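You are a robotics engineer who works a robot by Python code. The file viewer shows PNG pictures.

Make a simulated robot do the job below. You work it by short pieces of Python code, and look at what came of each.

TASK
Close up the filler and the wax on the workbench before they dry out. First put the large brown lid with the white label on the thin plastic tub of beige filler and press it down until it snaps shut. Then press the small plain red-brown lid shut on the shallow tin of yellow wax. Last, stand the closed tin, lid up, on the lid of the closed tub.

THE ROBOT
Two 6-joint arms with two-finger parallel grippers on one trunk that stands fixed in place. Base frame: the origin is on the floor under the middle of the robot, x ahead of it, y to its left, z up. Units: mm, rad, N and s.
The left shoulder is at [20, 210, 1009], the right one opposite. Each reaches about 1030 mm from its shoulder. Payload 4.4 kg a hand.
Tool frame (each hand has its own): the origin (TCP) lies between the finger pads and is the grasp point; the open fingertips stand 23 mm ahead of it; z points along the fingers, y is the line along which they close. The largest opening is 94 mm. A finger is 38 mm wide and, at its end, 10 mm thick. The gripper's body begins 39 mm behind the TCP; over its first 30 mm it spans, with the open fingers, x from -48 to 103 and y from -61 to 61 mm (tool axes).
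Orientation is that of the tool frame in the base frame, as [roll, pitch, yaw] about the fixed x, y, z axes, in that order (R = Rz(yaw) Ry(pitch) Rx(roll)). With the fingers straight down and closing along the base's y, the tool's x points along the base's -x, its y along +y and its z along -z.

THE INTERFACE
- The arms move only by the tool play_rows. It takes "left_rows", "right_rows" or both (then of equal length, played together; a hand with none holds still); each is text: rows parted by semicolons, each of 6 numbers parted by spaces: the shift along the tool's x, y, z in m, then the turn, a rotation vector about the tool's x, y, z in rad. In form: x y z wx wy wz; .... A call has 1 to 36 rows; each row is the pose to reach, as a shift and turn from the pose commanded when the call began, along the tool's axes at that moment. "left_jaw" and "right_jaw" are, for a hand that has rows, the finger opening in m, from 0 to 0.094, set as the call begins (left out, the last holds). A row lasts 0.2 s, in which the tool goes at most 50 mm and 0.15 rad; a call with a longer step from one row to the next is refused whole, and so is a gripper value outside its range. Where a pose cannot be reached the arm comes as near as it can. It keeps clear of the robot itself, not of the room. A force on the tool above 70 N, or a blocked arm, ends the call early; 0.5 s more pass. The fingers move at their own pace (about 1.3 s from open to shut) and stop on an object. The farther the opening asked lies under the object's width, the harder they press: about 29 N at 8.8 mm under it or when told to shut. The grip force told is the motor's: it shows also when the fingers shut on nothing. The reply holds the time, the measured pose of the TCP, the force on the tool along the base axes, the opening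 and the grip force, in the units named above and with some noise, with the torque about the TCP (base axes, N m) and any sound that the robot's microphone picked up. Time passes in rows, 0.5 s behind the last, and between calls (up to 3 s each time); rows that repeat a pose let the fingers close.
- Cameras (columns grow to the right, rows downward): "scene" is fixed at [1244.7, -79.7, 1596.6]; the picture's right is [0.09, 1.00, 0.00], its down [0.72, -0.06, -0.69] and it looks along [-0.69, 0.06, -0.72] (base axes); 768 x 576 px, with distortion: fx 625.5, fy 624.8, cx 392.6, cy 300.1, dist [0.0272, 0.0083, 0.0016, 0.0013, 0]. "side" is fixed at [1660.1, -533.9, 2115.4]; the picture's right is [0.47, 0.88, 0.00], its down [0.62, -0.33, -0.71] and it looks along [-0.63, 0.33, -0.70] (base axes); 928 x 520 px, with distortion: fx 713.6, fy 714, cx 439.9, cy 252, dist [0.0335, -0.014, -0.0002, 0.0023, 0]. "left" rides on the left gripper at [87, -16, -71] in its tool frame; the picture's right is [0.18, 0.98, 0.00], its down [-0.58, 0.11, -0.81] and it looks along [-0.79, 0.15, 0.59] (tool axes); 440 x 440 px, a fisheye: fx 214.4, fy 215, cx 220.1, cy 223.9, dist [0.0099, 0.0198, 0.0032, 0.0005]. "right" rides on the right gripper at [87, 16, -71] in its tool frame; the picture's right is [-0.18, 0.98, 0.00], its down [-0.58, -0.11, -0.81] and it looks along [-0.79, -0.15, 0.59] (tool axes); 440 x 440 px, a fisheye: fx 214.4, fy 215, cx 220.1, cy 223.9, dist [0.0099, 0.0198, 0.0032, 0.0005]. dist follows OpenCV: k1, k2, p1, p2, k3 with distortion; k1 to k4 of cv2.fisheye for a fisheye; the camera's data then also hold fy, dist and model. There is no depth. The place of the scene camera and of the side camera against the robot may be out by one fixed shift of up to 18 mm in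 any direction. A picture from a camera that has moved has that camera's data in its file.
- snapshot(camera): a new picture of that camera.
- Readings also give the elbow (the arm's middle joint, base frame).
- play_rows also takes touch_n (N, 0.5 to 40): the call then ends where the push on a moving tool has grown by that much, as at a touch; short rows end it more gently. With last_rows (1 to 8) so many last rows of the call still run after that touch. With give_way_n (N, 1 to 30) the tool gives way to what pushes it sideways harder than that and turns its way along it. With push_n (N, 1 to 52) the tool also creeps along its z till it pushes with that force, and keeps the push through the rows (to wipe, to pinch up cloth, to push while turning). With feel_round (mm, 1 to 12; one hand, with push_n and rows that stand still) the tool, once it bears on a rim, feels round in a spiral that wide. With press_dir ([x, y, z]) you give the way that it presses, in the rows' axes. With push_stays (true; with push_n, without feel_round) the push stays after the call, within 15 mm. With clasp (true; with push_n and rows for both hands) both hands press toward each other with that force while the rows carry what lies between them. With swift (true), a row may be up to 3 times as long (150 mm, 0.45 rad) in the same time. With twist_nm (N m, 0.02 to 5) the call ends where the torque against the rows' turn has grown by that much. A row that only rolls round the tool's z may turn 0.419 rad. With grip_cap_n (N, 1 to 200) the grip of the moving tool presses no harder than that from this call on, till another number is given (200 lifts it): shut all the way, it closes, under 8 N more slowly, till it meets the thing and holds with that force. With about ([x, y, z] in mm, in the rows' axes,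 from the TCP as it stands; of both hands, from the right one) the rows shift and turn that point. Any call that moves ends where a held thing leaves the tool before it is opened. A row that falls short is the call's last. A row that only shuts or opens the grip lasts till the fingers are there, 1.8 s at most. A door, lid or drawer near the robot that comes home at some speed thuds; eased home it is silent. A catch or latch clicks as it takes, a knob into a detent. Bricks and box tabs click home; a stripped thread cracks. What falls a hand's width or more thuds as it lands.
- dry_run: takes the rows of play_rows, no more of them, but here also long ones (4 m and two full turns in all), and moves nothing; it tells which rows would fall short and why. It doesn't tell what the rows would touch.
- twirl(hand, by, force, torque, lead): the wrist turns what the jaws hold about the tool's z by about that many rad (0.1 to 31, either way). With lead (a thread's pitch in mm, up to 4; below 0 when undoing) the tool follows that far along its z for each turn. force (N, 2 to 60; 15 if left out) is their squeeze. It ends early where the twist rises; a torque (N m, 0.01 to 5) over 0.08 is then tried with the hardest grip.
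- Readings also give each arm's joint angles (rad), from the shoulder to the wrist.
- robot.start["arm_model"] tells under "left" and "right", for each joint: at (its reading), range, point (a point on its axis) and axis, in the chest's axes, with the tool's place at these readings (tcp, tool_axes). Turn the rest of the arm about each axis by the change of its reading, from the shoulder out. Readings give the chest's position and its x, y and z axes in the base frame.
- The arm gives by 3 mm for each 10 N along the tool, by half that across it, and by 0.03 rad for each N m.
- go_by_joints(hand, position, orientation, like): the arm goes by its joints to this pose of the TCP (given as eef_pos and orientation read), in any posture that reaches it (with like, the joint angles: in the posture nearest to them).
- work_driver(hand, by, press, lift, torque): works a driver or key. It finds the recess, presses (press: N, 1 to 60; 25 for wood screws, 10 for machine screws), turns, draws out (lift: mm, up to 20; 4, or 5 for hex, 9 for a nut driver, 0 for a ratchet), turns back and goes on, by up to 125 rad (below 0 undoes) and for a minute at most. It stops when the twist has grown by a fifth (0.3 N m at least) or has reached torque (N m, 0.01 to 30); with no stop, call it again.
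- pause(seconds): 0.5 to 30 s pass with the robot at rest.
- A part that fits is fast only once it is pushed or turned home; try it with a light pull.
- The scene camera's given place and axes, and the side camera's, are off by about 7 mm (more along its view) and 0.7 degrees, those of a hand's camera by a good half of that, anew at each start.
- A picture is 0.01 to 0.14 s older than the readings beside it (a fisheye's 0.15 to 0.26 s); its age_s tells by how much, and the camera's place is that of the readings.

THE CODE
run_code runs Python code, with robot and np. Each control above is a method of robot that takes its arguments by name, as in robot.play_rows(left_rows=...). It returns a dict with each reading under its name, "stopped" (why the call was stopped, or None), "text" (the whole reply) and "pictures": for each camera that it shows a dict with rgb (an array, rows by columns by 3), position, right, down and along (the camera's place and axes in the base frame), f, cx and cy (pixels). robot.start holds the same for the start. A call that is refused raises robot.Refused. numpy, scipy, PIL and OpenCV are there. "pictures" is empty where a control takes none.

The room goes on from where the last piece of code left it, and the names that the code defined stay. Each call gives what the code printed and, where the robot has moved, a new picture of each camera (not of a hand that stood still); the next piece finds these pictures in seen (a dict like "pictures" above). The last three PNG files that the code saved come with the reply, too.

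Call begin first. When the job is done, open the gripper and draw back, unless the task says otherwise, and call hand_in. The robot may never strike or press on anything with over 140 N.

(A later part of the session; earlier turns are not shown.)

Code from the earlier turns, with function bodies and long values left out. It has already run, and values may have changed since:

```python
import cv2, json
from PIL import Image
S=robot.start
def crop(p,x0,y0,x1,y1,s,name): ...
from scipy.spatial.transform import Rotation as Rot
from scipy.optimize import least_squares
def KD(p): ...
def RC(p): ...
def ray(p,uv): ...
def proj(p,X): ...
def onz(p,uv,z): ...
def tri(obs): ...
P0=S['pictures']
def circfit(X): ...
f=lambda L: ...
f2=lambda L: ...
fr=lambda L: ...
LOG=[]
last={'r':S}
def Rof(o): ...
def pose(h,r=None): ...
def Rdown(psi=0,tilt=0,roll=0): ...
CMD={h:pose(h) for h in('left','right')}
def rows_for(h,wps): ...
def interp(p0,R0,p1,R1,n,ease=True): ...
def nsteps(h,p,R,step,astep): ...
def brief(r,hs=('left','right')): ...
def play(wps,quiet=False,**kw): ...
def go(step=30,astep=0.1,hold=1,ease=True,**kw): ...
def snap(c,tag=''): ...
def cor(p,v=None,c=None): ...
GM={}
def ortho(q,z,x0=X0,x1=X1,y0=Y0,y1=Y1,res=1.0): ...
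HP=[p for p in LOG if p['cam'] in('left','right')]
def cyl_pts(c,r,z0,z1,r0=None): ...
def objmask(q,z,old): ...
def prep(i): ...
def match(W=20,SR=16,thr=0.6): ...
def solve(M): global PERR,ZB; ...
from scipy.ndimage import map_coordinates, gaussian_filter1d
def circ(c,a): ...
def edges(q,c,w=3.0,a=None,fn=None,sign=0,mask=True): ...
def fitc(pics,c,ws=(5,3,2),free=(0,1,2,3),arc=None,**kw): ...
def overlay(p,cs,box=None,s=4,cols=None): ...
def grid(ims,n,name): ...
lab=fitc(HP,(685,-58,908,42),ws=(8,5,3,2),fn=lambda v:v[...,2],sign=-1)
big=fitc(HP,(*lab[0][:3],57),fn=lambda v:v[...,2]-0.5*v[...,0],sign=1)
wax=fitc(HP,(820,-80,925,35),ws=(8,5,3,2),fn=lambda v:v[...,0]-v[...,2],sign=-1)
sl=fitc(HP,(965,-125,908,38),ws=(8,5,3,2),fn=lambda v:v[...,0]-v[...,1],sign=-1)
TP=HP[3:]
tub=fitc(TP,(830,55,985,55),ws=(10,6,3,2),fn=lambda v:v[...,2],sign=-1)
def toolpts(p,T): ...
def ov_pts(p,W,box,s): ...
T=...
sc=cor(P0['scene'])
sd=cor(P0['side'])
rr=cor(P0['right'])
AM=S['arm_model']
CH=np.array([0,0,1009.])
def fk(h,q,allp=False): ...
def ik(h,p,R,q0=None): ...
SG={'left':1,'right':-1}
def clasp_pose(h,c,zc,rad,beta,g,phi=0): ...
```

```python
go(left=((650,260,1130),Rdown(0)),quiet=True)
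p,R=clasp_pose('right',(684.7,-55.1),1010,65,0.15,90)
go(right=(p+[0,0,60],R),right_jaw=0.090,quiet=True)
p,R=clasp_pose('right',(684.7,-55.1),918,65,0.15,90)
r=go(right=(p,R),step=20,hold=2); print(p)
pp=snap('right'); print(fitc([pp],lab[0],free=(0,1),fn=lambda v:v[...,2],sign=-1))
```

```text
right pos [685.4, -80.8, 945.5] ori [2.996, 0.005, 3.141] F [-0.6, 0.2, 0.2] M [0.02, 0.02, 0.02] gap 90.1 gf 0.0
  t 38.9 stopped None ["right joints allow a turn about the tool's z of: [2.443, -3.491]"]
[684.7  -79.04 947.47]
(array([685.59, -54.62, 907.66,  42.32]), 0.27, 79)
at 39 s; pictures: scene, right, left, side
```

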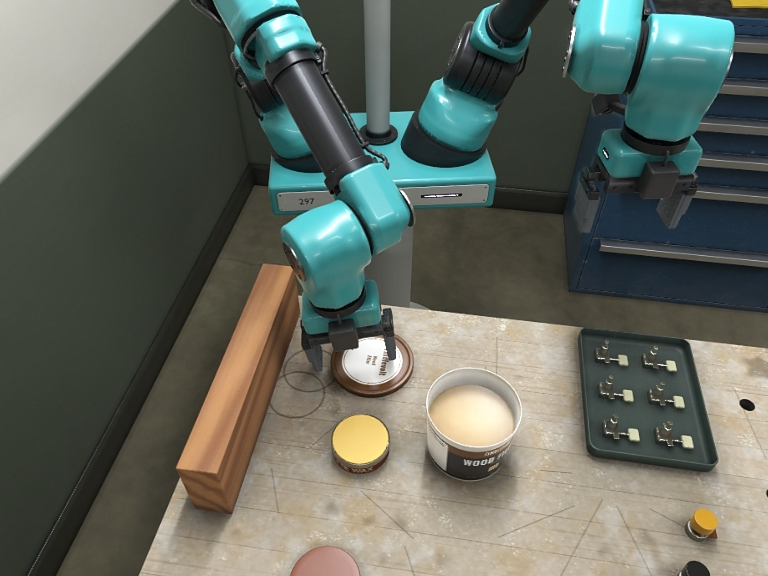

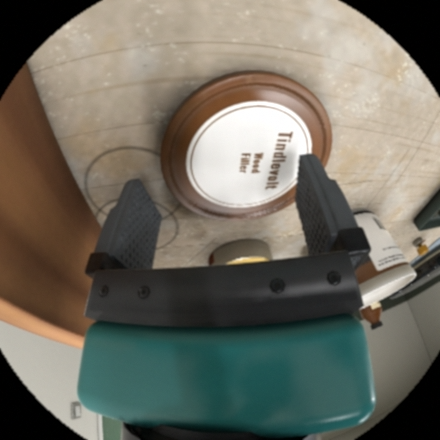

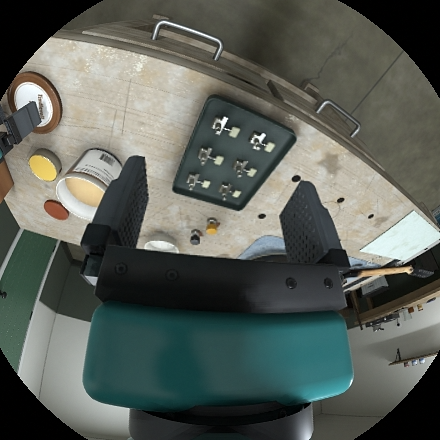

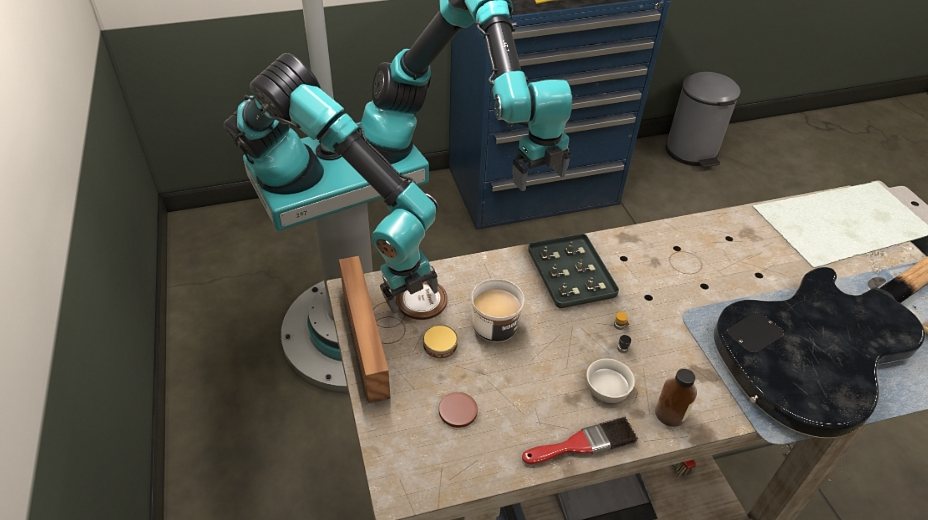

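```python
def sync(*hs):
    for h in hs or CMD: CMD[h]=pose(h)
def edgept(h,r=None):
    r=r or last['r']; p,R=pose(h,r); s=SG[h]; g=r[h+'_finger_gap']
    return p+R@np.array([0,s*g/2,23]), p+R@np.array([0,s*(g/2+10),23])
sync('right')
p,R=clasp_pose('right',(684.7,-55.1),897,65,0.15,90)
r=go(right=(p,R),step=1.2,ease=False,hold=0,touch_n=2); print(edgept('right'))
r=robot.pause(seconds=0.6); last['r']=r; brief(r,['right']); print(edgept('right'))
```

```text
right pos [686.1, -79.8, 930.0] ori [2.995, -0.003, -3.142] F [-0.5, 0.3, 0.9] M [0.01, -0.01, -0.02] gap 90.1 gf 0.1
  t 42.5 stopped stopped in row 15 (right hand): the force on the tool changed by as much as was asked; the commanded pose now lies on the row's line, as far along as the tool got ["right joints allow a turn about the tool's z of: [2.443, -3.491]", "stopped in row 15 (right hand): the force on the tool changed by as much as was asked; the commanded pose now lies on the row's line, as far along as the tool got"]
(array([ 686.  , -121.01,  900.67]), array([ 685.99, -130.9 ,  899.21]))
right pos [686.2, -79.8, 930.0] ori [2.995, -0.003, -3.142] F [-1.0, 0.4, 0.0] M [0.0, -0.04, 0.03] gap 90.1 gf 0.1
  t 43.1 stopped None []
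(array([ 686.1 , -121.01,  900.67]), array([ 686.09, -130.9 ,  899.21]))
at 43 s; pictures: scene, right, side
```

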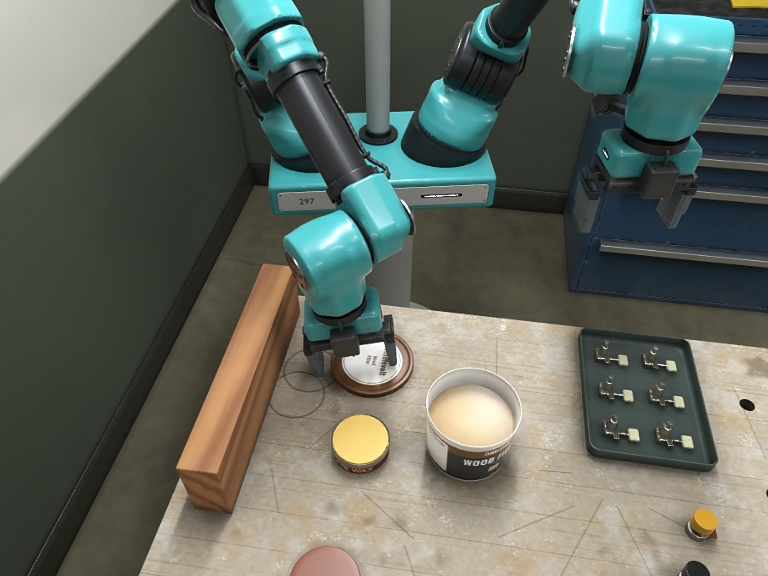

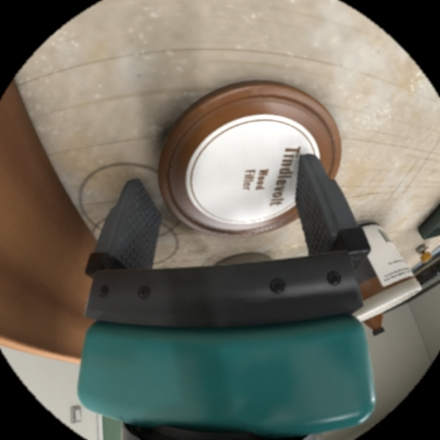

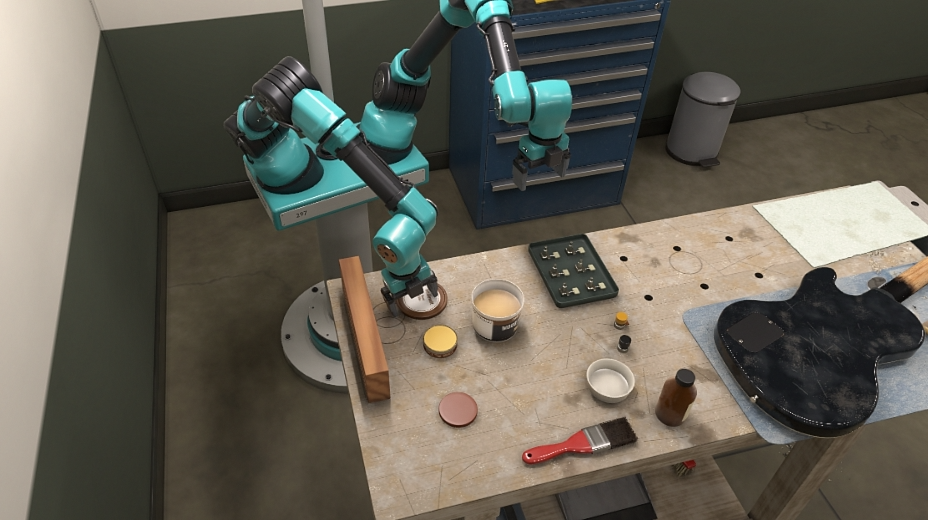

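```python
p,R=CMD['right']
go(right=(p+[0,0,3.2],R),step=2,hold=1,quiet=True); print(edgept('right')[0])
p,R=CMD['right']
r=go(right=(p+[0,77,0],R),step=4,ease=False,hold=1,touch_n=8); print(edgept('right')[0])
pp=snap('right'); print(fitc([pp],(685,14,907.66,42.32),ws=(10,5,3),free=(0,1),fn=lambda v:v[...,2],sign=-1))
```

```text
[ 683.89 -122.05  904.28]
right pos [684.1, -1.5, 934.0] ori [2.993, -0.003, -3.142] F [-0.4, -1.0, 0.3] M [0.03, -0.02, 0.0] gap 90.1 gf 0.1
  t 48.2 stopped None ["right joints allow a turn about the tool's z of: [2.443, -3.491]"]
[683.99 -42.65 904.58]
(array([685.17,  14.27, 907.66,  42.32]), 0.47, 77)
at 48 s; pictures: scene, right, side
```

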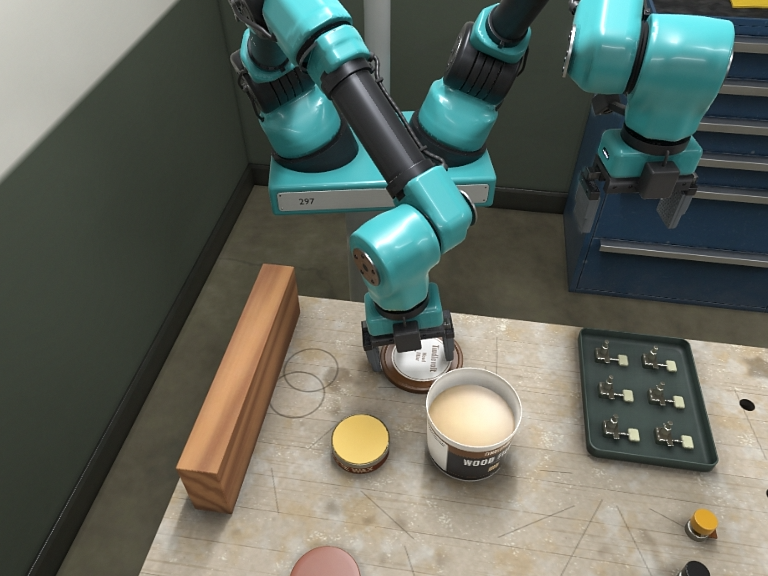

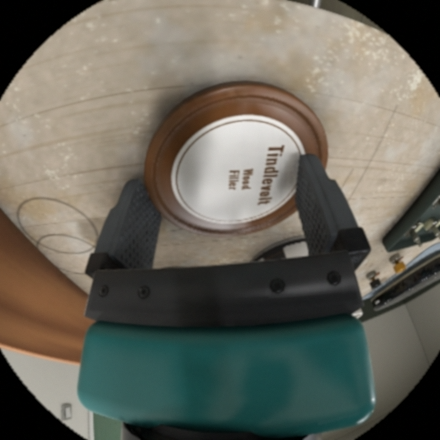

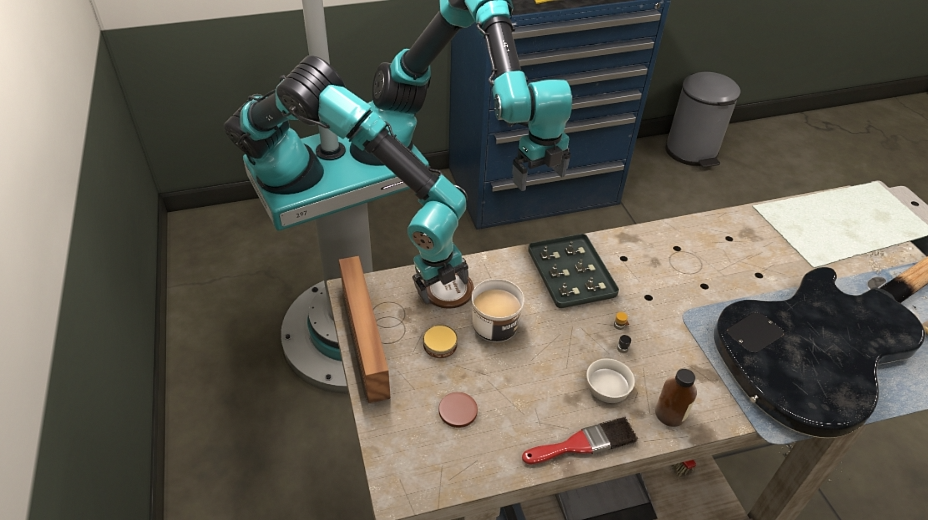

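```python
LC=np.array([685.2,14.3]); BETA=0.44; G=18
p,R=CMD['right']
go(right=(p+[0,-6,2],R),step=4,hold=0,quiet=True)
go(right=(p+[0,-6,40],R),step=15,hold=0,quiet=True)
pr,Rr=clasp_pose('right',LC,935,66,BETA,G)
go(right=(pr,Rr),right_jaw=G/1000,step=12,hold=3)
pl,Rl=clasp_pose('left',LC,1030,80,BETA,G)
go(left=(pl,Rl),left_jaw=G/1000,hold=2)
W={'left':[clasp_pose('left',LC,935,66,BETA,G),clasp_pose('left',LC,905,57,BETA,G),clasp_pose('left',LC,1015,57,BETA,G),clasp_pose('left',(824,56),1015,57,BETA,G),clasp_pose('left',(824,56),985,57,BETA,G)],
   'right':[clasp_pose('right',LC,935,66,BETA,G),clasp_pose('right',LC,905,57,BETA,G),clasp_pose('right',LC,1015,57,BETA,G),clasp_pose('right',(824,56),1015,57,BETA,G),clasp_pose('right',(824,56),985,57,BETA,G)]}
d=robot.dry_run(left_rows=rows_for('left',W['left']),right_rows=rows_for('right',W['right'])); print(d['text'])
```

```text
right pos [683.6, -54.0, 961.0] ori [2.698, 0.007, -3.14] F [0.1, -0.4, 0.2] M [0.02, 0.05, 0.03] gap 18.4 gf 0.0
  t 51.4 stopped None ["right joints allow a turn about the tool's z of: [2.793, -3.142]"]
left pos [681.6, 94.8, 1054.8] ori [-2.705, -0.008, -3.139] F [-0.6, 0.6, 0.1] M [-0.01, -0.02, -0.01] gap 17.7 gf 0.0
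  t 53.3 stopped None ["left joints allow a turn about the tool's z of: [3.142, -2.793]"]
every row is in reach
at 53 s; pictures: scene, right, left, side
```

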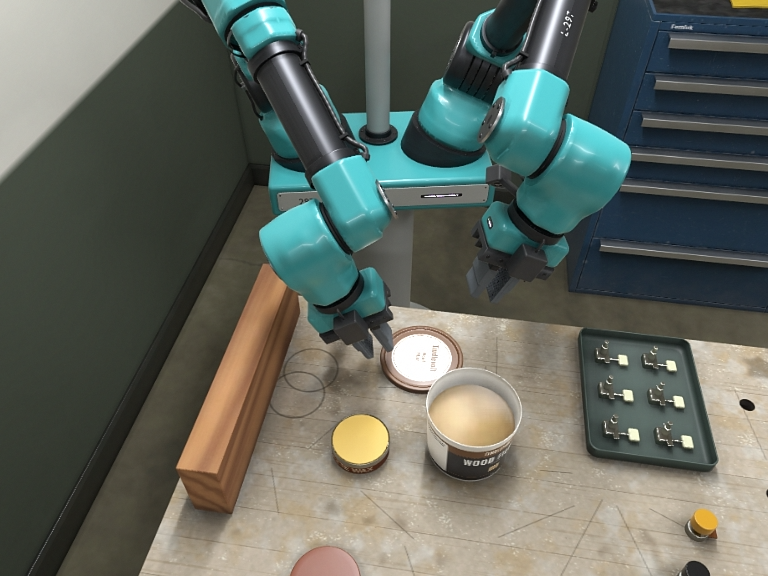

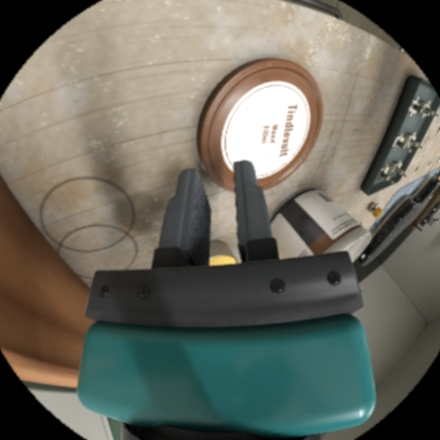

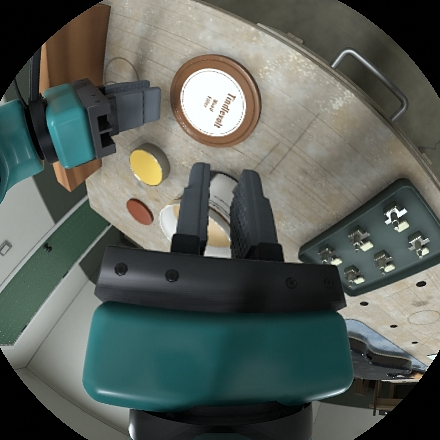

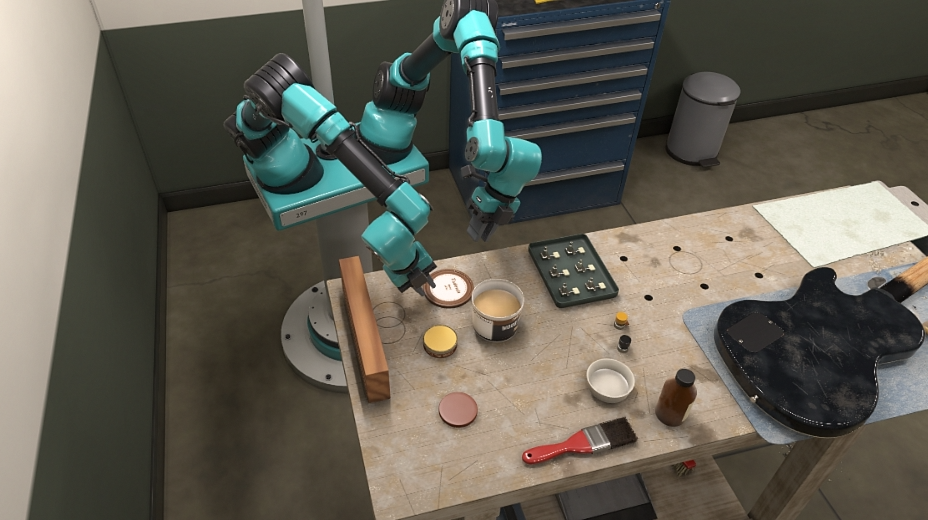

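```python
go(left=clasp_pose('left',LC,935,66,BETA,G),step=15,hold=1)
go(left=clasp_pose('left',LC,915,65,BETA,G),right=clasp_pose('right',LC,915,65,BETA,G),step=6,hold=1)
for h in SG:
    print(h,edgept(h))
    sync(h)
    r=go(**{h:clasp_pose(h,LC,899,64,BETA,G)},step=1.0,ease=False,hold=0,touch_n=2); print(h,edgept(h))
```

```text
left pos [683.2, 78.5, 960.0] ori [-2.705, -0.008, -3.139] F [-0.3, 0.4, 0.2] M [-0.05, -0.01, -0.02] gap 17.7 gf 0.0
  t 55.2 stopped None ["left joints allow a turn about the tool's z of: [3.142, -2.793]"]
left pos [684.8, 77.7, 940.4] ori [-2.705, -0.008, -3.139] F [-0.7, 0.2, -0.7] M [0.0, -0.02, -0.01] gap 17.7 gf 0.1
right pos [684.6, -51.9, 940.9] ori [2.698, -0.003, -3.132] F [0.4, 0.3, 0.1] M [-0.04, -0.03, 0.0] gap 18.4 gf 0.0
  t 56.5 stopped None ["left joints allow a turn about the tool's z of: [3.142, -2.793]", "right joints allow a turn about the tool's z of: [2.793, -3.142]"]
left (array([684.61,  75.99, 915.82]), array([684.55,  85.06, 911.59]))
left pos [685.6, 81.2, 928.4] ori [-2.704, 0.002, -3.141] F [0.1, 0.4, 0.9] M [0.01, -0.03, 0.0] gap 17.7 gf 0.1
  t 59.6 stopped stopped in row 13 (left hand): the force on the tool changed by as much as was asked; the commanded pose now lies on the row's line, as far along as the tool got ["left joints allow a turn about the tool's z of: [3.142, -2.793]", "stopped in row 13 (left hand): the force on the tool changed by as much as was asked; the commanded pose now lies on the row's line, as far along as the tool got"]
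left (array([685.65,  79.47, 903.82]), array([685.65,  88.53, 899.58]))
right (array([684.41, -50.34, 916.28]), array([684.48, -59.37, 911.99]))
right pos [684.8, -52.0, 928.7] ori [2.697, -0.003, -3.141] F [-0.1, -0.2, 0.0] M [-0.01, -0.04, 0.02] gap 18.4 gf 0.1
  t 63.3 stopped stopped in row 16 (right hand): the force on the tool changed by as much as was asked; the commanded pose now lies on the row's line, as far along as the tool got ["right joints allow a turn about the tool's z of: [2.793, -3.142]", "stopped in row 16 (right hand): the force on the tool changed by as much as was asked; the commanded pose now lies on the row's line, as far along as the tool got"]
right (array([684.72, -50.41, 903.98]), array([684.72, -59.44, 899.68]))
at 63 s; pictures: scene, right, left, side
```

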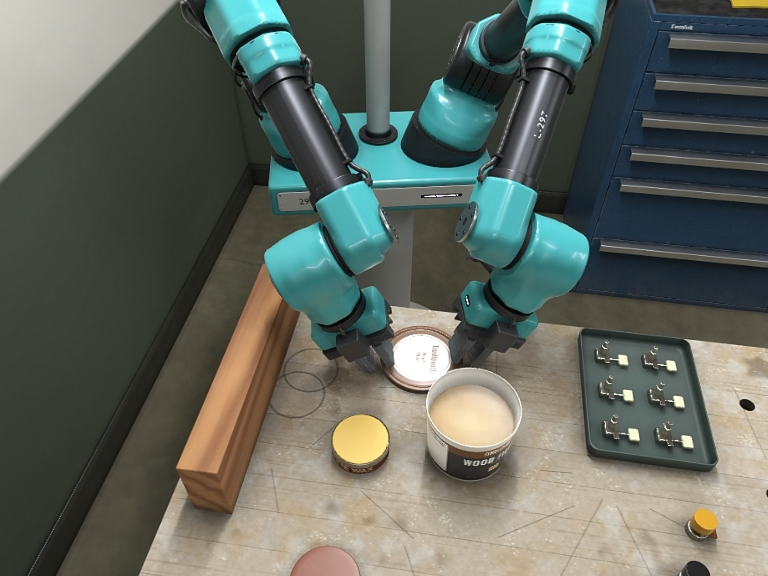

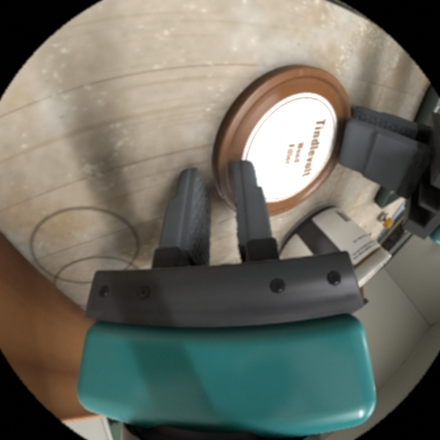

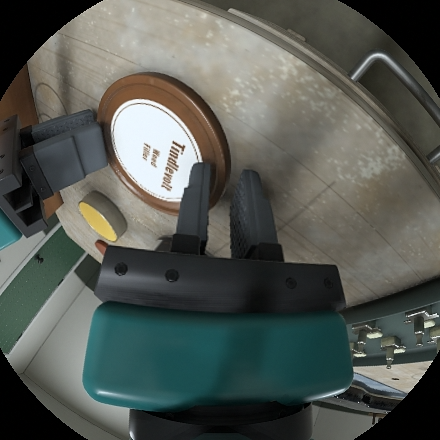

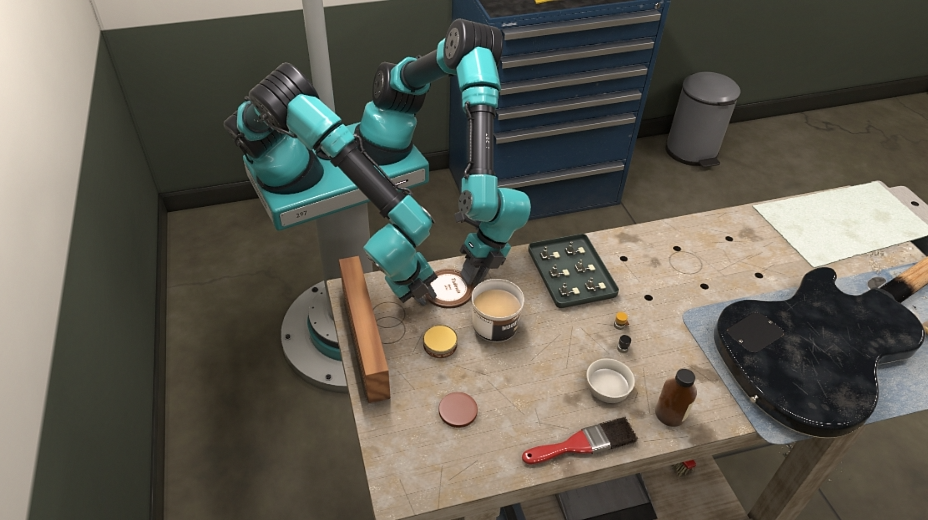

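```python
sync()
r=go(left=clasp_pose('left',LC,904.8,60,BETA,G),right=clasp_pose('right',LC,904.8,60,BETA,G),step=1.5,hold=2)
for h in SG: print(h,edgept(h))
pl=snap('left');pr=snap('right')
print(fitc([pl],(685,14,907.66,42.32),ws=(5,3),free=(0,1),fn=lambda v:v[...,2],sign=-1,mask=False),fitc([pr],(685,14,907.66,42.32),ws=(5,3),free=(0,1),fn=lambda v:v[...,2],sign=-1,mask=False))
grid([ov_pts(pl,[edgept('left')[0]],(90,55,290,255),4.5),ov_pts(pr,[edgept('right')[0]],(160,50,360,250),4.5)],2,'a.png')
```

```text
left pos [684.2, 77.0, 930.4] ori [-2.704, 0.002, -3.141] F [-0.7, 0.6, 1.0] M [-0.01, -0.01, 0.0] gap 17.7 gf 0.0
right pos [685.7, -46.9, 929.1] ori [2.705, 0.003, 3.141] F [-0.6, 0.4, 0.2] M [0.01, 0.01, -0.02] gap 18.4 gf 0.1
  t 64.6 stopped None ["left joints allow a turn about the tool's z of: [3.142, -2.793]", "right joints allow a turn about the tool's z of: [2.793, -3.142]"]
left (array([684.25,  75.27, 905.82]), array([684.25,  84.33, 901.58]))
right (array([685.78, -45.51, 904.37]), array([685.78, -54.57, 900.14]))
(array([684.15,  14.59, 907.66,  42.32]), 0.02, 78) (array([684.37,  15.24, 907.66,  42.32]), 0.29, 68)
at 65 s; pictures: scene, right, left, side, a.png
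```

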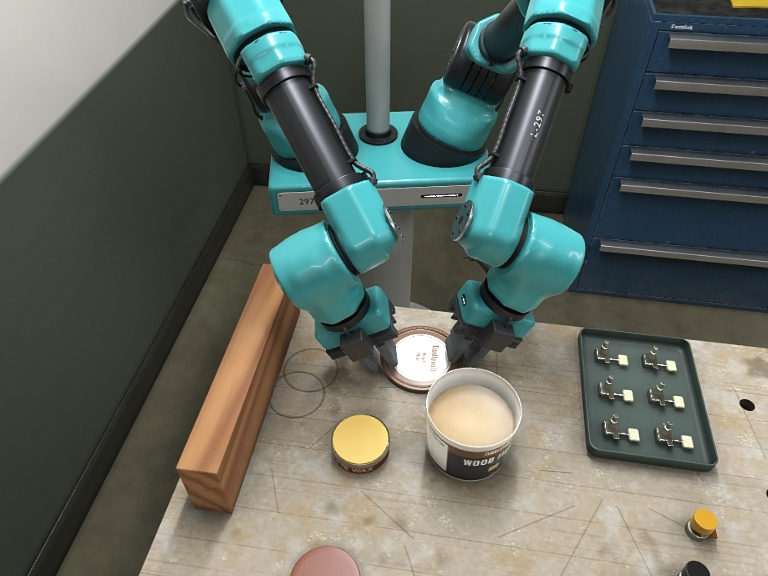

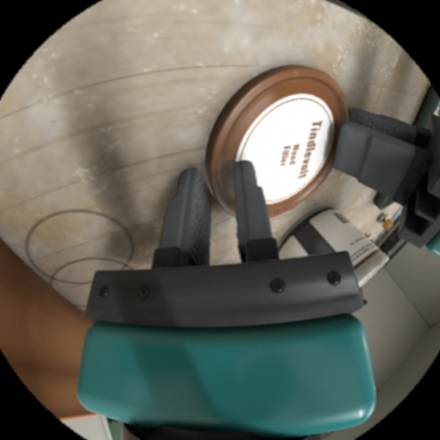

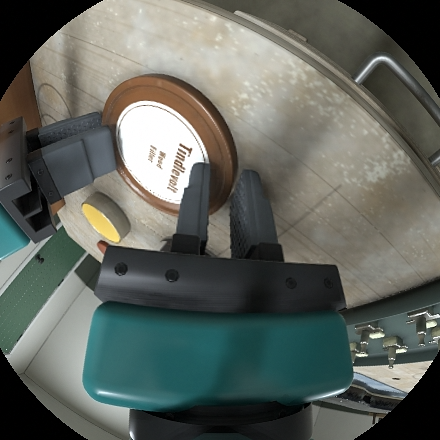

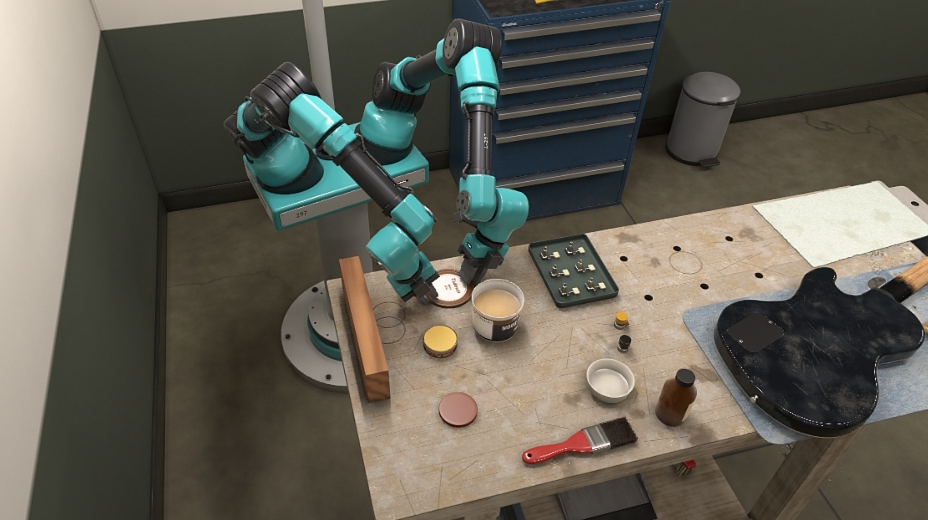

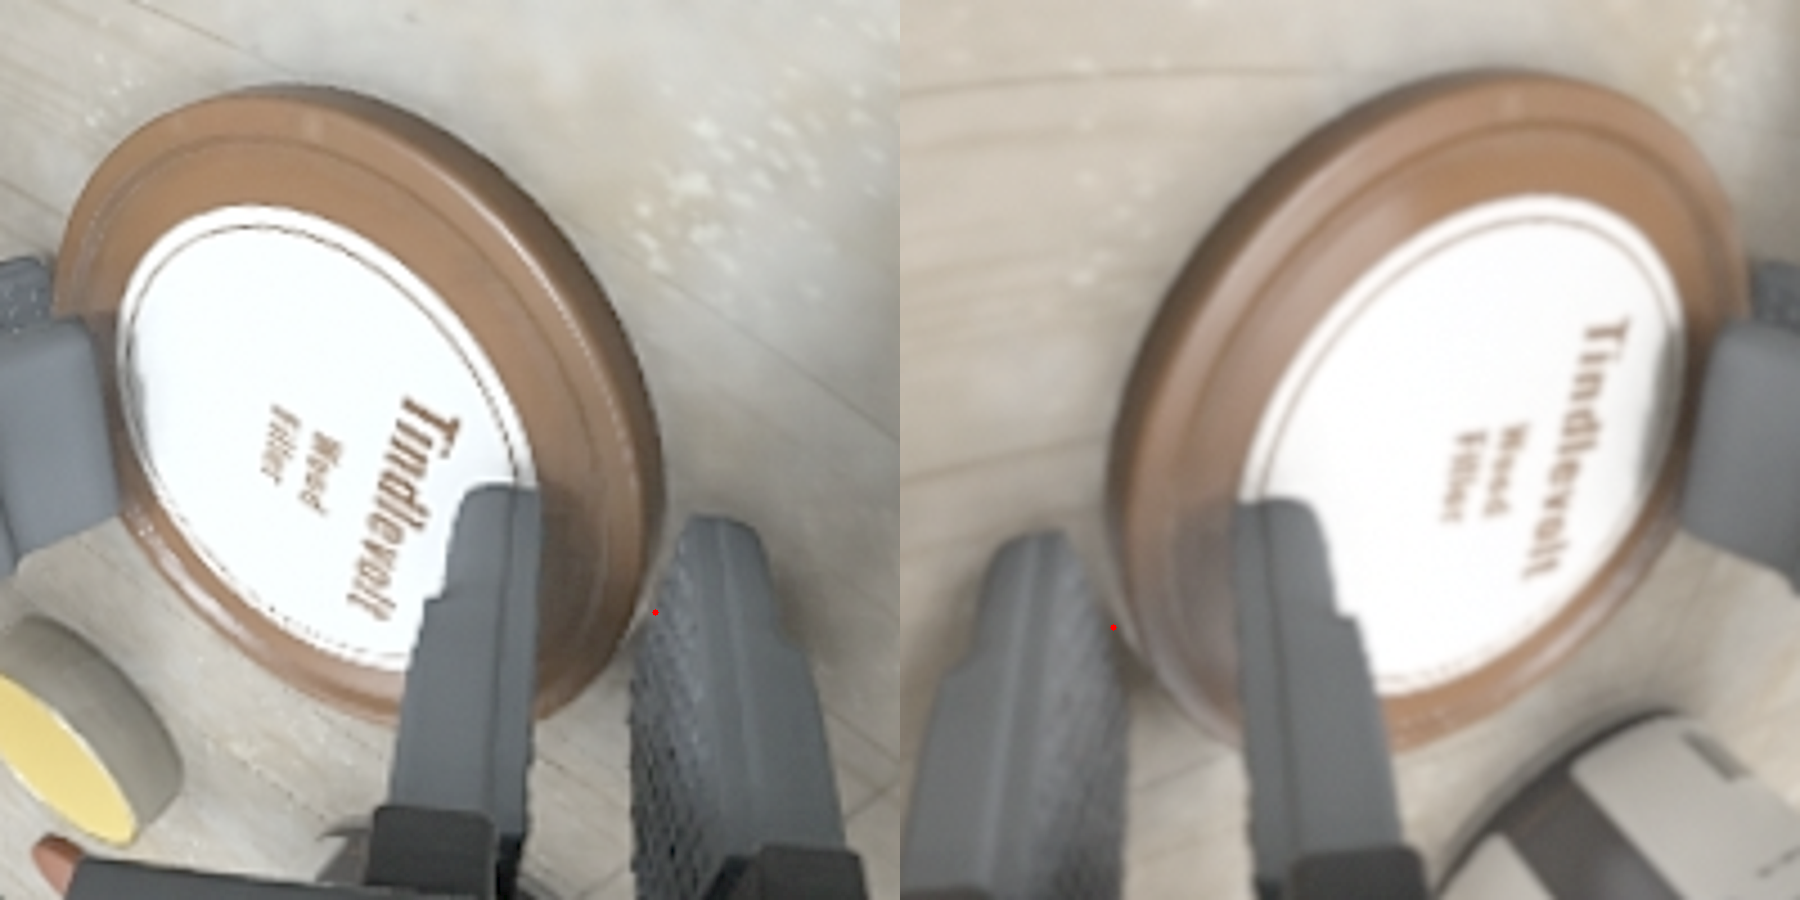

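```python
p,R=CMD['left']; go(left=(p+[0,-1,-1.2],R),step=0.8,hold=1,quiet=True); print(edgept('left'))
r=play({h:[CMD[h]]*12 for h in SG},clasp=True,push_n=7)
for h in SG: print(h,edgept(h))
r=robot.pause(seconds=0.6); last['r']=r; brief(r)
```

```text
(array([684.95,  73.67, 904.32]), array([684.95,  82.73, 900.08]))
left pos [683.9, 72.5, 928.7] ori [-2.711, 0.0, -3.138] F [-0.6, 6.4, 1.9] M [0.2, 0.02, -0.01] gap 18.5 gf 2.9
right pos [686.3, -44.6, 930.2] ori [2.711, 0.003, 3.141] F [0.0, -6.6, -0.6] M [-0.15, 0.02, 0.01] gap 19.1 gf 2.5
  t 67.9 stopped None ["left joints allow a turn about the tool's z of: [3.142, -2.793]", "right joints allow a turn about the tool's z of: [2.793, -3.142]"]
left (array([683.9 ,  71.31, 903.94]), array([683.87,  80.39, 899.76]))
right (array([686.38, -43.68, 905.31]), array([686.38, -52.77, 901.14]))
left pos [683.9, 72.5, 928.7] ori [-2.711, 0.0, -3.138] F [-0.1, 6.8, 0.9] M [0.17, 0.01, 0.02] gap 18.5 gf 2.8
right pos [686.3, -44.6, 930.2] ori [2.711, 0.003, 3.141] F [-0.1, -5.9, -0.3] M [-0.19, 0.04, 0.03] gap 19.1 gf 2.9
  t 68.5 stopped None []
at 69 s; pictures: scene, left, side
```

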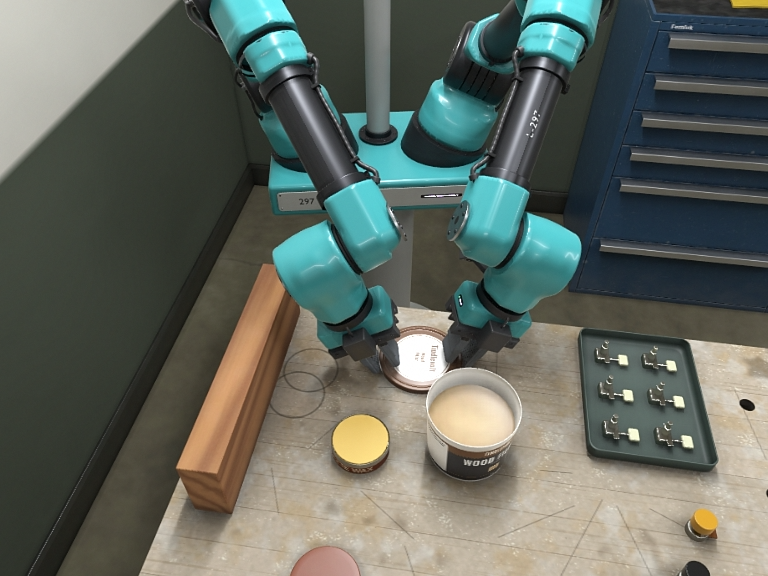

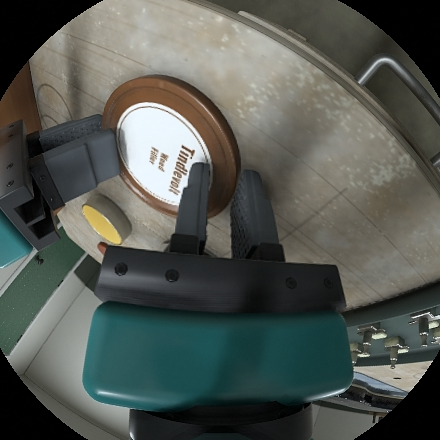

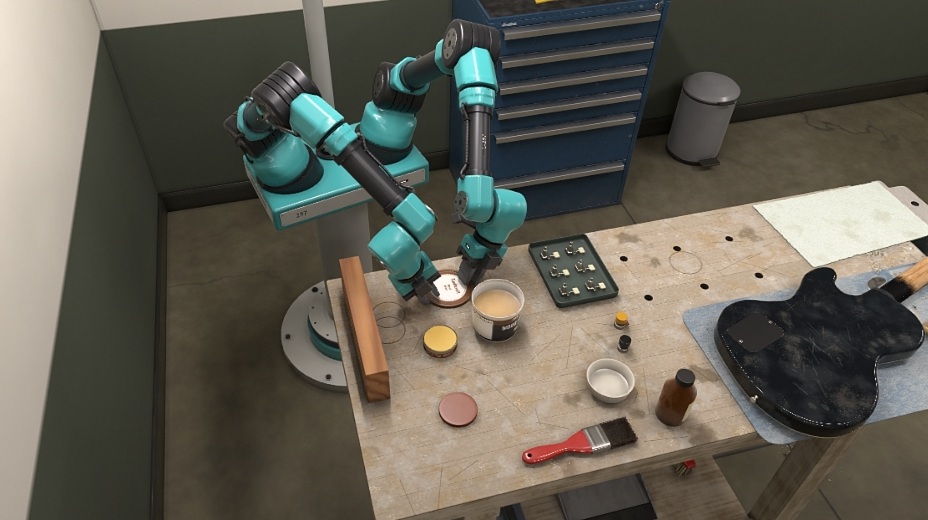

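```python
def carry(d,n,F=10,hold=2,**kw):
    d=np.array(d,float)
    W={h:interp(*CMD[h],CMD[h][0]+d,CMD[h][1],n)+[(CMD[h][0]+d,CMD[h][1])]*hold for h in SG}
    r=play(W,clasp=True,push_n=F,**kw)
    for h in SG: print(h,'edge',edgept(h)[0])
    return r
carry([0,0,0],3,hold=2,quiet=True)
r=carry([0,0,15],12)
def fitplane(pics,c,ws=(6,3,2),tilt=True,rfree=False,**kw):
    # circle with tilt: c=(x,y,z,r)
    c=np.array(c,float); qs=[cor(p) for p in pics]; x=np.r_[c[:3],0,0,c[3]]
    for w in ws:
        Dd=[]
        for q in qs:
            Rm=Rot.from_rotvec([x[3],x[4],0]).as_matrix(); q2=dict(q); q2['position']=Rm.T@(q['position']-x[:3]); q2['right'],q2['down'],q2['along']=RC(q)@Rm
            e,a=edges(q2,[0,0,0,x[5]],w,**kw)
            if len(e)>5: Dd.append((q,ray(q,e)))
        def res(x):
            n=Rot.from_rotvec([x[3],x[4],0]).as_matrix()[:,2]; o=[]
            for q,d in Dd:
                G_=q['position']+d*(((x[:3]-q['position'])@n)/(d@n))[:,None]; o.append(np.linalg.norm(G_-x[:3],axis=1)-x[5])
            return np.r_[np.concatenate(o),0 if rfree else (x[5]-c[3])*30,(0 if tilt else 3000)*x[3:5]]
        s=least_squares(res,x,loss='cauchy',f_scale=0.3 if tilt and rfree else 0.5,x_scale=[1,1,1,.02,.02,1]); x=s.x
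    return x[:3],np.degrees(x[3:5]),round(x[5],2),round(float(np.median(abs(s.fun))),2)
def lidnow():
    pl=snap('left');pr=snap('right'); m=(edgept('left')[0]+edgept('right')[0])/2
    o=fitplane([pl,pr],(m[0],m[1],m[2]+3,42.32),rfree=True,fn=lambda v:v[...,2],sign=-1,mask=False); print('lid',o,'rel. to mid',o[0]-m); return o,pl,pr
o,pl,pr=lidnow()
```

```text
left edge [684.    71.48 903.93]
right edge [686.73 -43.97 904.46]
left pos [684.9, 71.9, 943.5] ori [-2.713, 0.002, -3.138] F [-0.7, 9.6, -0.3] M [0.24, 0.0, -0.07] gap 19.3 gf 4.3
right pos [686.7, -44.5, 945.6] ori [2.713, 0.005, 3.139] F [0.0, -9.2, 0.0] M [-0.26, 0.01, 0.02] gap 20.3 gf 4.4
  t 72.7 stopped None ["left joints allow a turn about the tool's z of: [3.142, -2.793]", "right joints allow a turn about the tool's z of: [2.793, -3.142]"]
left edge [684.95  71.12 918.57]
right edge [686.83 -44.17 920.46]
lid (array([686.02,  13.8 , 922.34]), array([-0.45, -0.13]), np.float64(42.42), 0.17) rel. to mid [0.13 0.33 2.82]
at 73 s; pictures: scene, right, left, side
```

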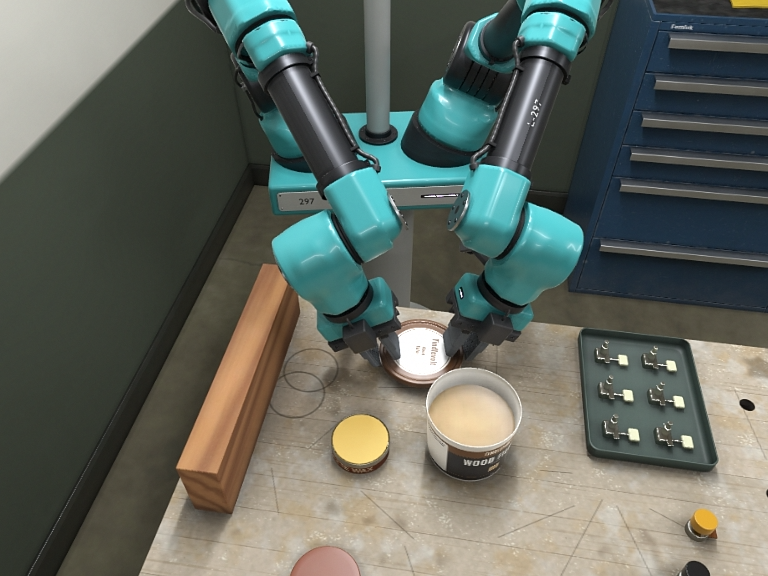

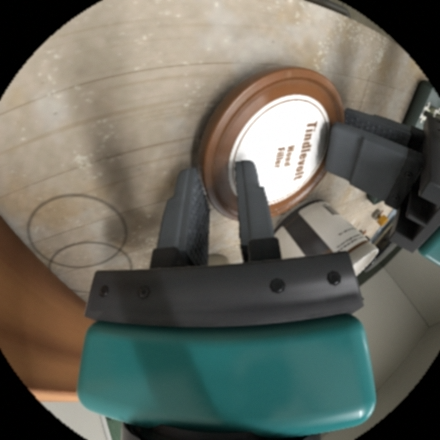

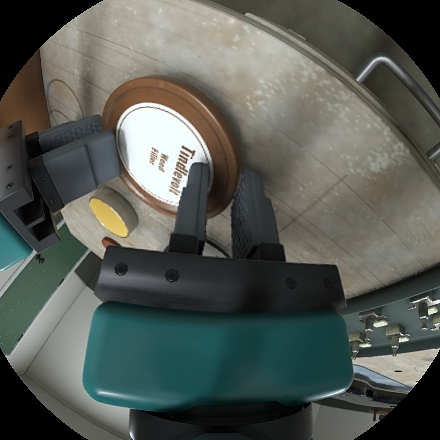

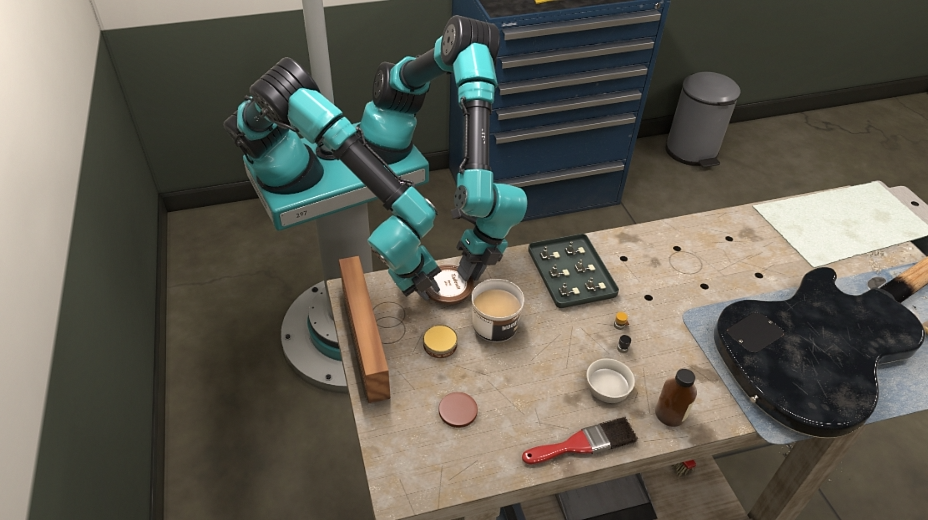

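```python
r=carry([0,0,92],32)
o,pl,pr=lidnow()
sc=snap('scene'); sd=snap('side')
SC0=[p for p in LOG if p['cam']=='scene'][-2]
print('tub now',fitc([sc],tub[0],free=(0,1),fn=lambda v:v[...,2],sign=-1),fitc([sd],tub[0],free=(0,1),fn=lambda v:v[...,2],sign=-1))
print('tub before',fitc([SC0],tub[0],free=(0,1),fn=lambda v:v[...,2],sign=-1))
grid([overlay(sc,[tub[0]],s=600),overlay(sd,[tub[0]],s=600)],2,'a.png')
```

```text
left pos [685.0, 72.0, 1037.1] ori [-2.715, 0.001, -3.14] F [0.2, 10.6, 0.3] M [0.27, 0.05, 0.01] gap 19.4 gf 5.0
right pos [686.5, -44.6, 1037.6] ori [2.713, 0.005, 3.141] F [0.4, -10.5, 0.0] M [-0.26, 0.02, 0.01] gap 20.1 gf 4.4
  t 79.7 stopped None ["left joints allow a turn about the tool's z of: [3.142, -2.618]", "right joints allow a turn about the tool's z of: [2.618, -3.142]"]
left edge [ 685.03   71.31 1012.15]
right edge [ 686.63  -44.18 1012.5 ]
lid (array([ 686.19,   13.75, 1013.61]), array([ 0.07, -0.33]), np.float64(42.68), 0.19) rel. to mid [0.36 0.19 1.28]
tub now (array([824.2 ,  55.77, 989.39,  55.6 ]), 0.18, 83) (array([823.82,  56.  , 989.39,  55.6 ]), 0.6, 70)
tub before (array([824.47,  56.02, 989.39,  55.6 ]), 0.26, 75)
at 80 s; pictures: scene, right, left, side, a.png
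```

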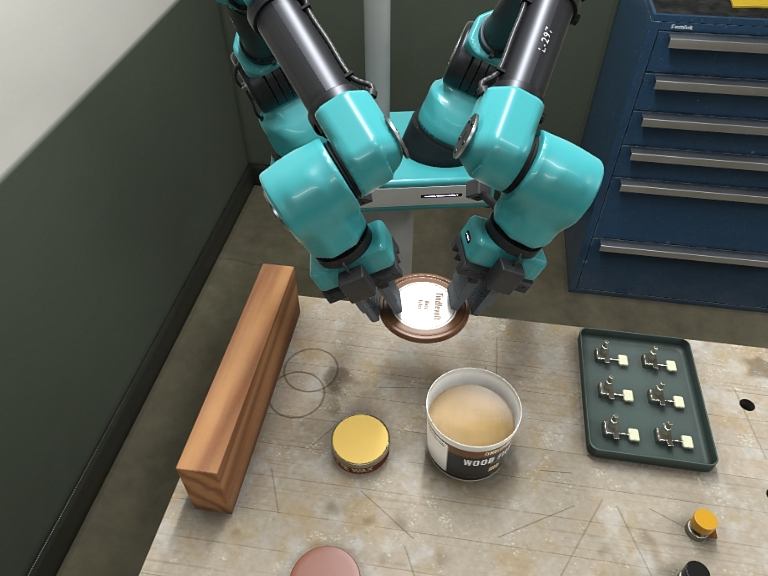

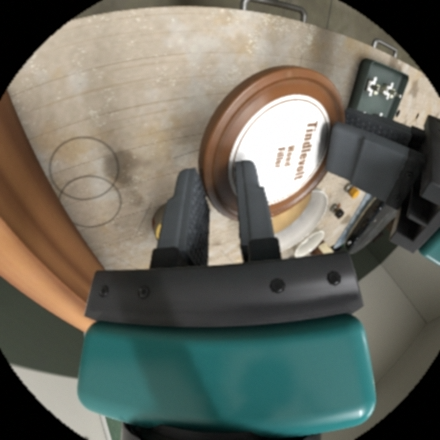

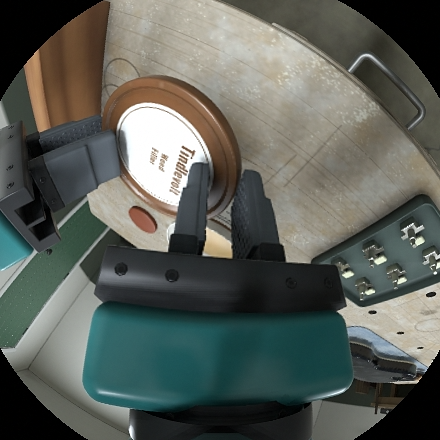

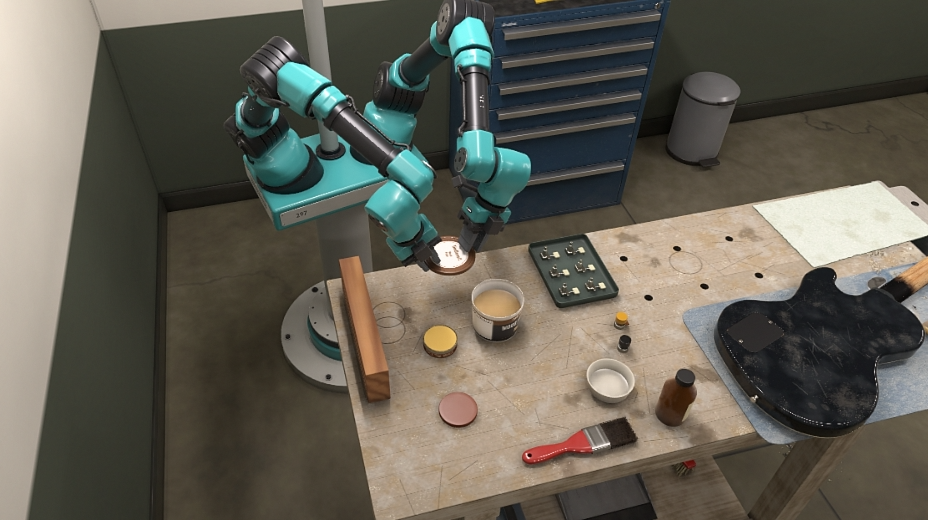

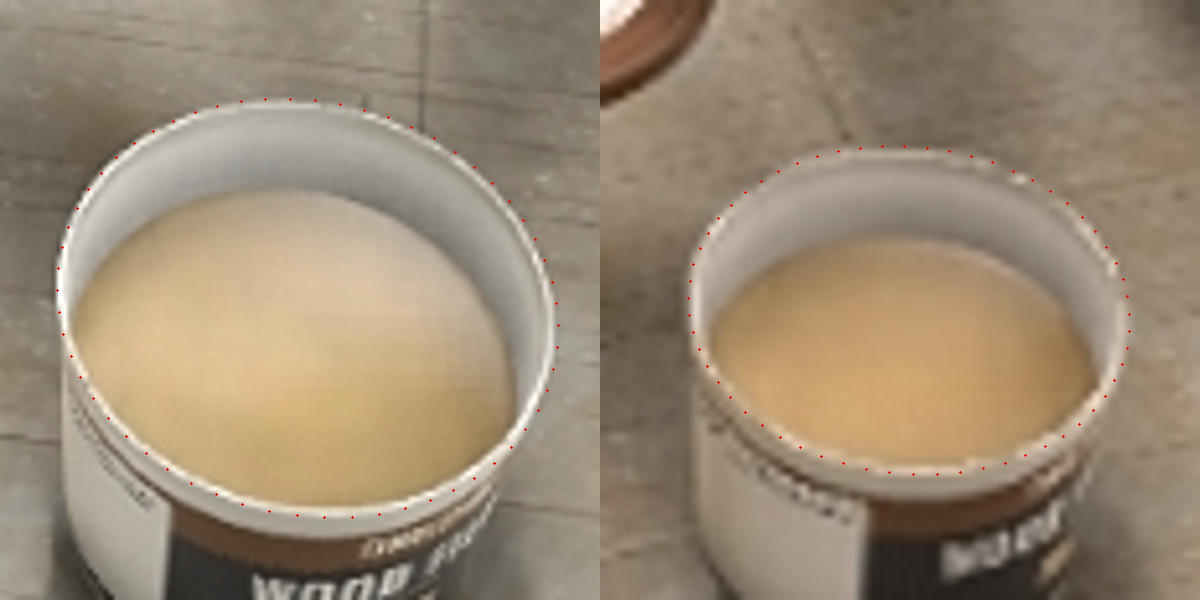

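```python
TC=np.array([824.1,56.0])
r=carry([TC[0]-686.1,TC[1]-13.75,0],34)
o,pl,pr=lidnow()
sc=snap('scene'); sd=snap('side')
print('with fixed r',fitplane([pl,pr],(*o[0],42.32),fn=lambda v:v[...,2],sign=-1,mask=False))
print('scene/side',fitplane([sc,sd],(*o[0],42.32),tilt=False,fn=lambda v:v[...,2],sign=-1,mask=False))
Ls=[p for p in LOG if p['cam']=='left'][-3:]
grid([ov_pts(p,[[0,0,0]],(90,55,290,255),3) for p in Ls],3,'a.png')
grid([overlay(sc,[tub[0],[*o[0],58.5]],s=800),overlay(sd,[tub[0],[*o[0],58.5]],s=800)],2,'b.png')
```

```text
left pos [822.8, 114.0, 1036.3] ori [-2.715, 0.003, -3.14] F [0.6, 9.4, -0.5] M [0.29, 0.03, 0.0] gap 19.3 gf 5.3
right pos [825.1, -1.7, 1038.2] ori [2.714, 0.002, 3.14] F [0.2, -10.1, 0.6] M [-0.25, -0.02, 0.01] gap 20.3 gf 4.2
  t 87.1 stopped None ["left joints allow a turn about the tool's z of: [3.142, -2.793]", "right joints allow a turn about the tool's z of: [2.618, -3.316]"]
left edge [ 822.88  113.27 1011.37]
right edge [ 825.15   -1.4  1013.06]
lid (array([ 821.95,   56.1 , 1015.39]), array([-0.26, -0.37]), np.float64(42.09), 0.22) rel. to mid [-2.06  0.16  3.17]
with fixed r (array([ 822.22,   56.17, 1015.26]), array([-0.27, -0.07]), np.float64(42.32), 0.25)
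scene/side (array([ 822.5 ,   55.78, 1014.38]), array([-0., -0.]), np.float64(42.31), 0.32)
at 87 s; pictures: scene, right, left, side, a.png, b.png
```

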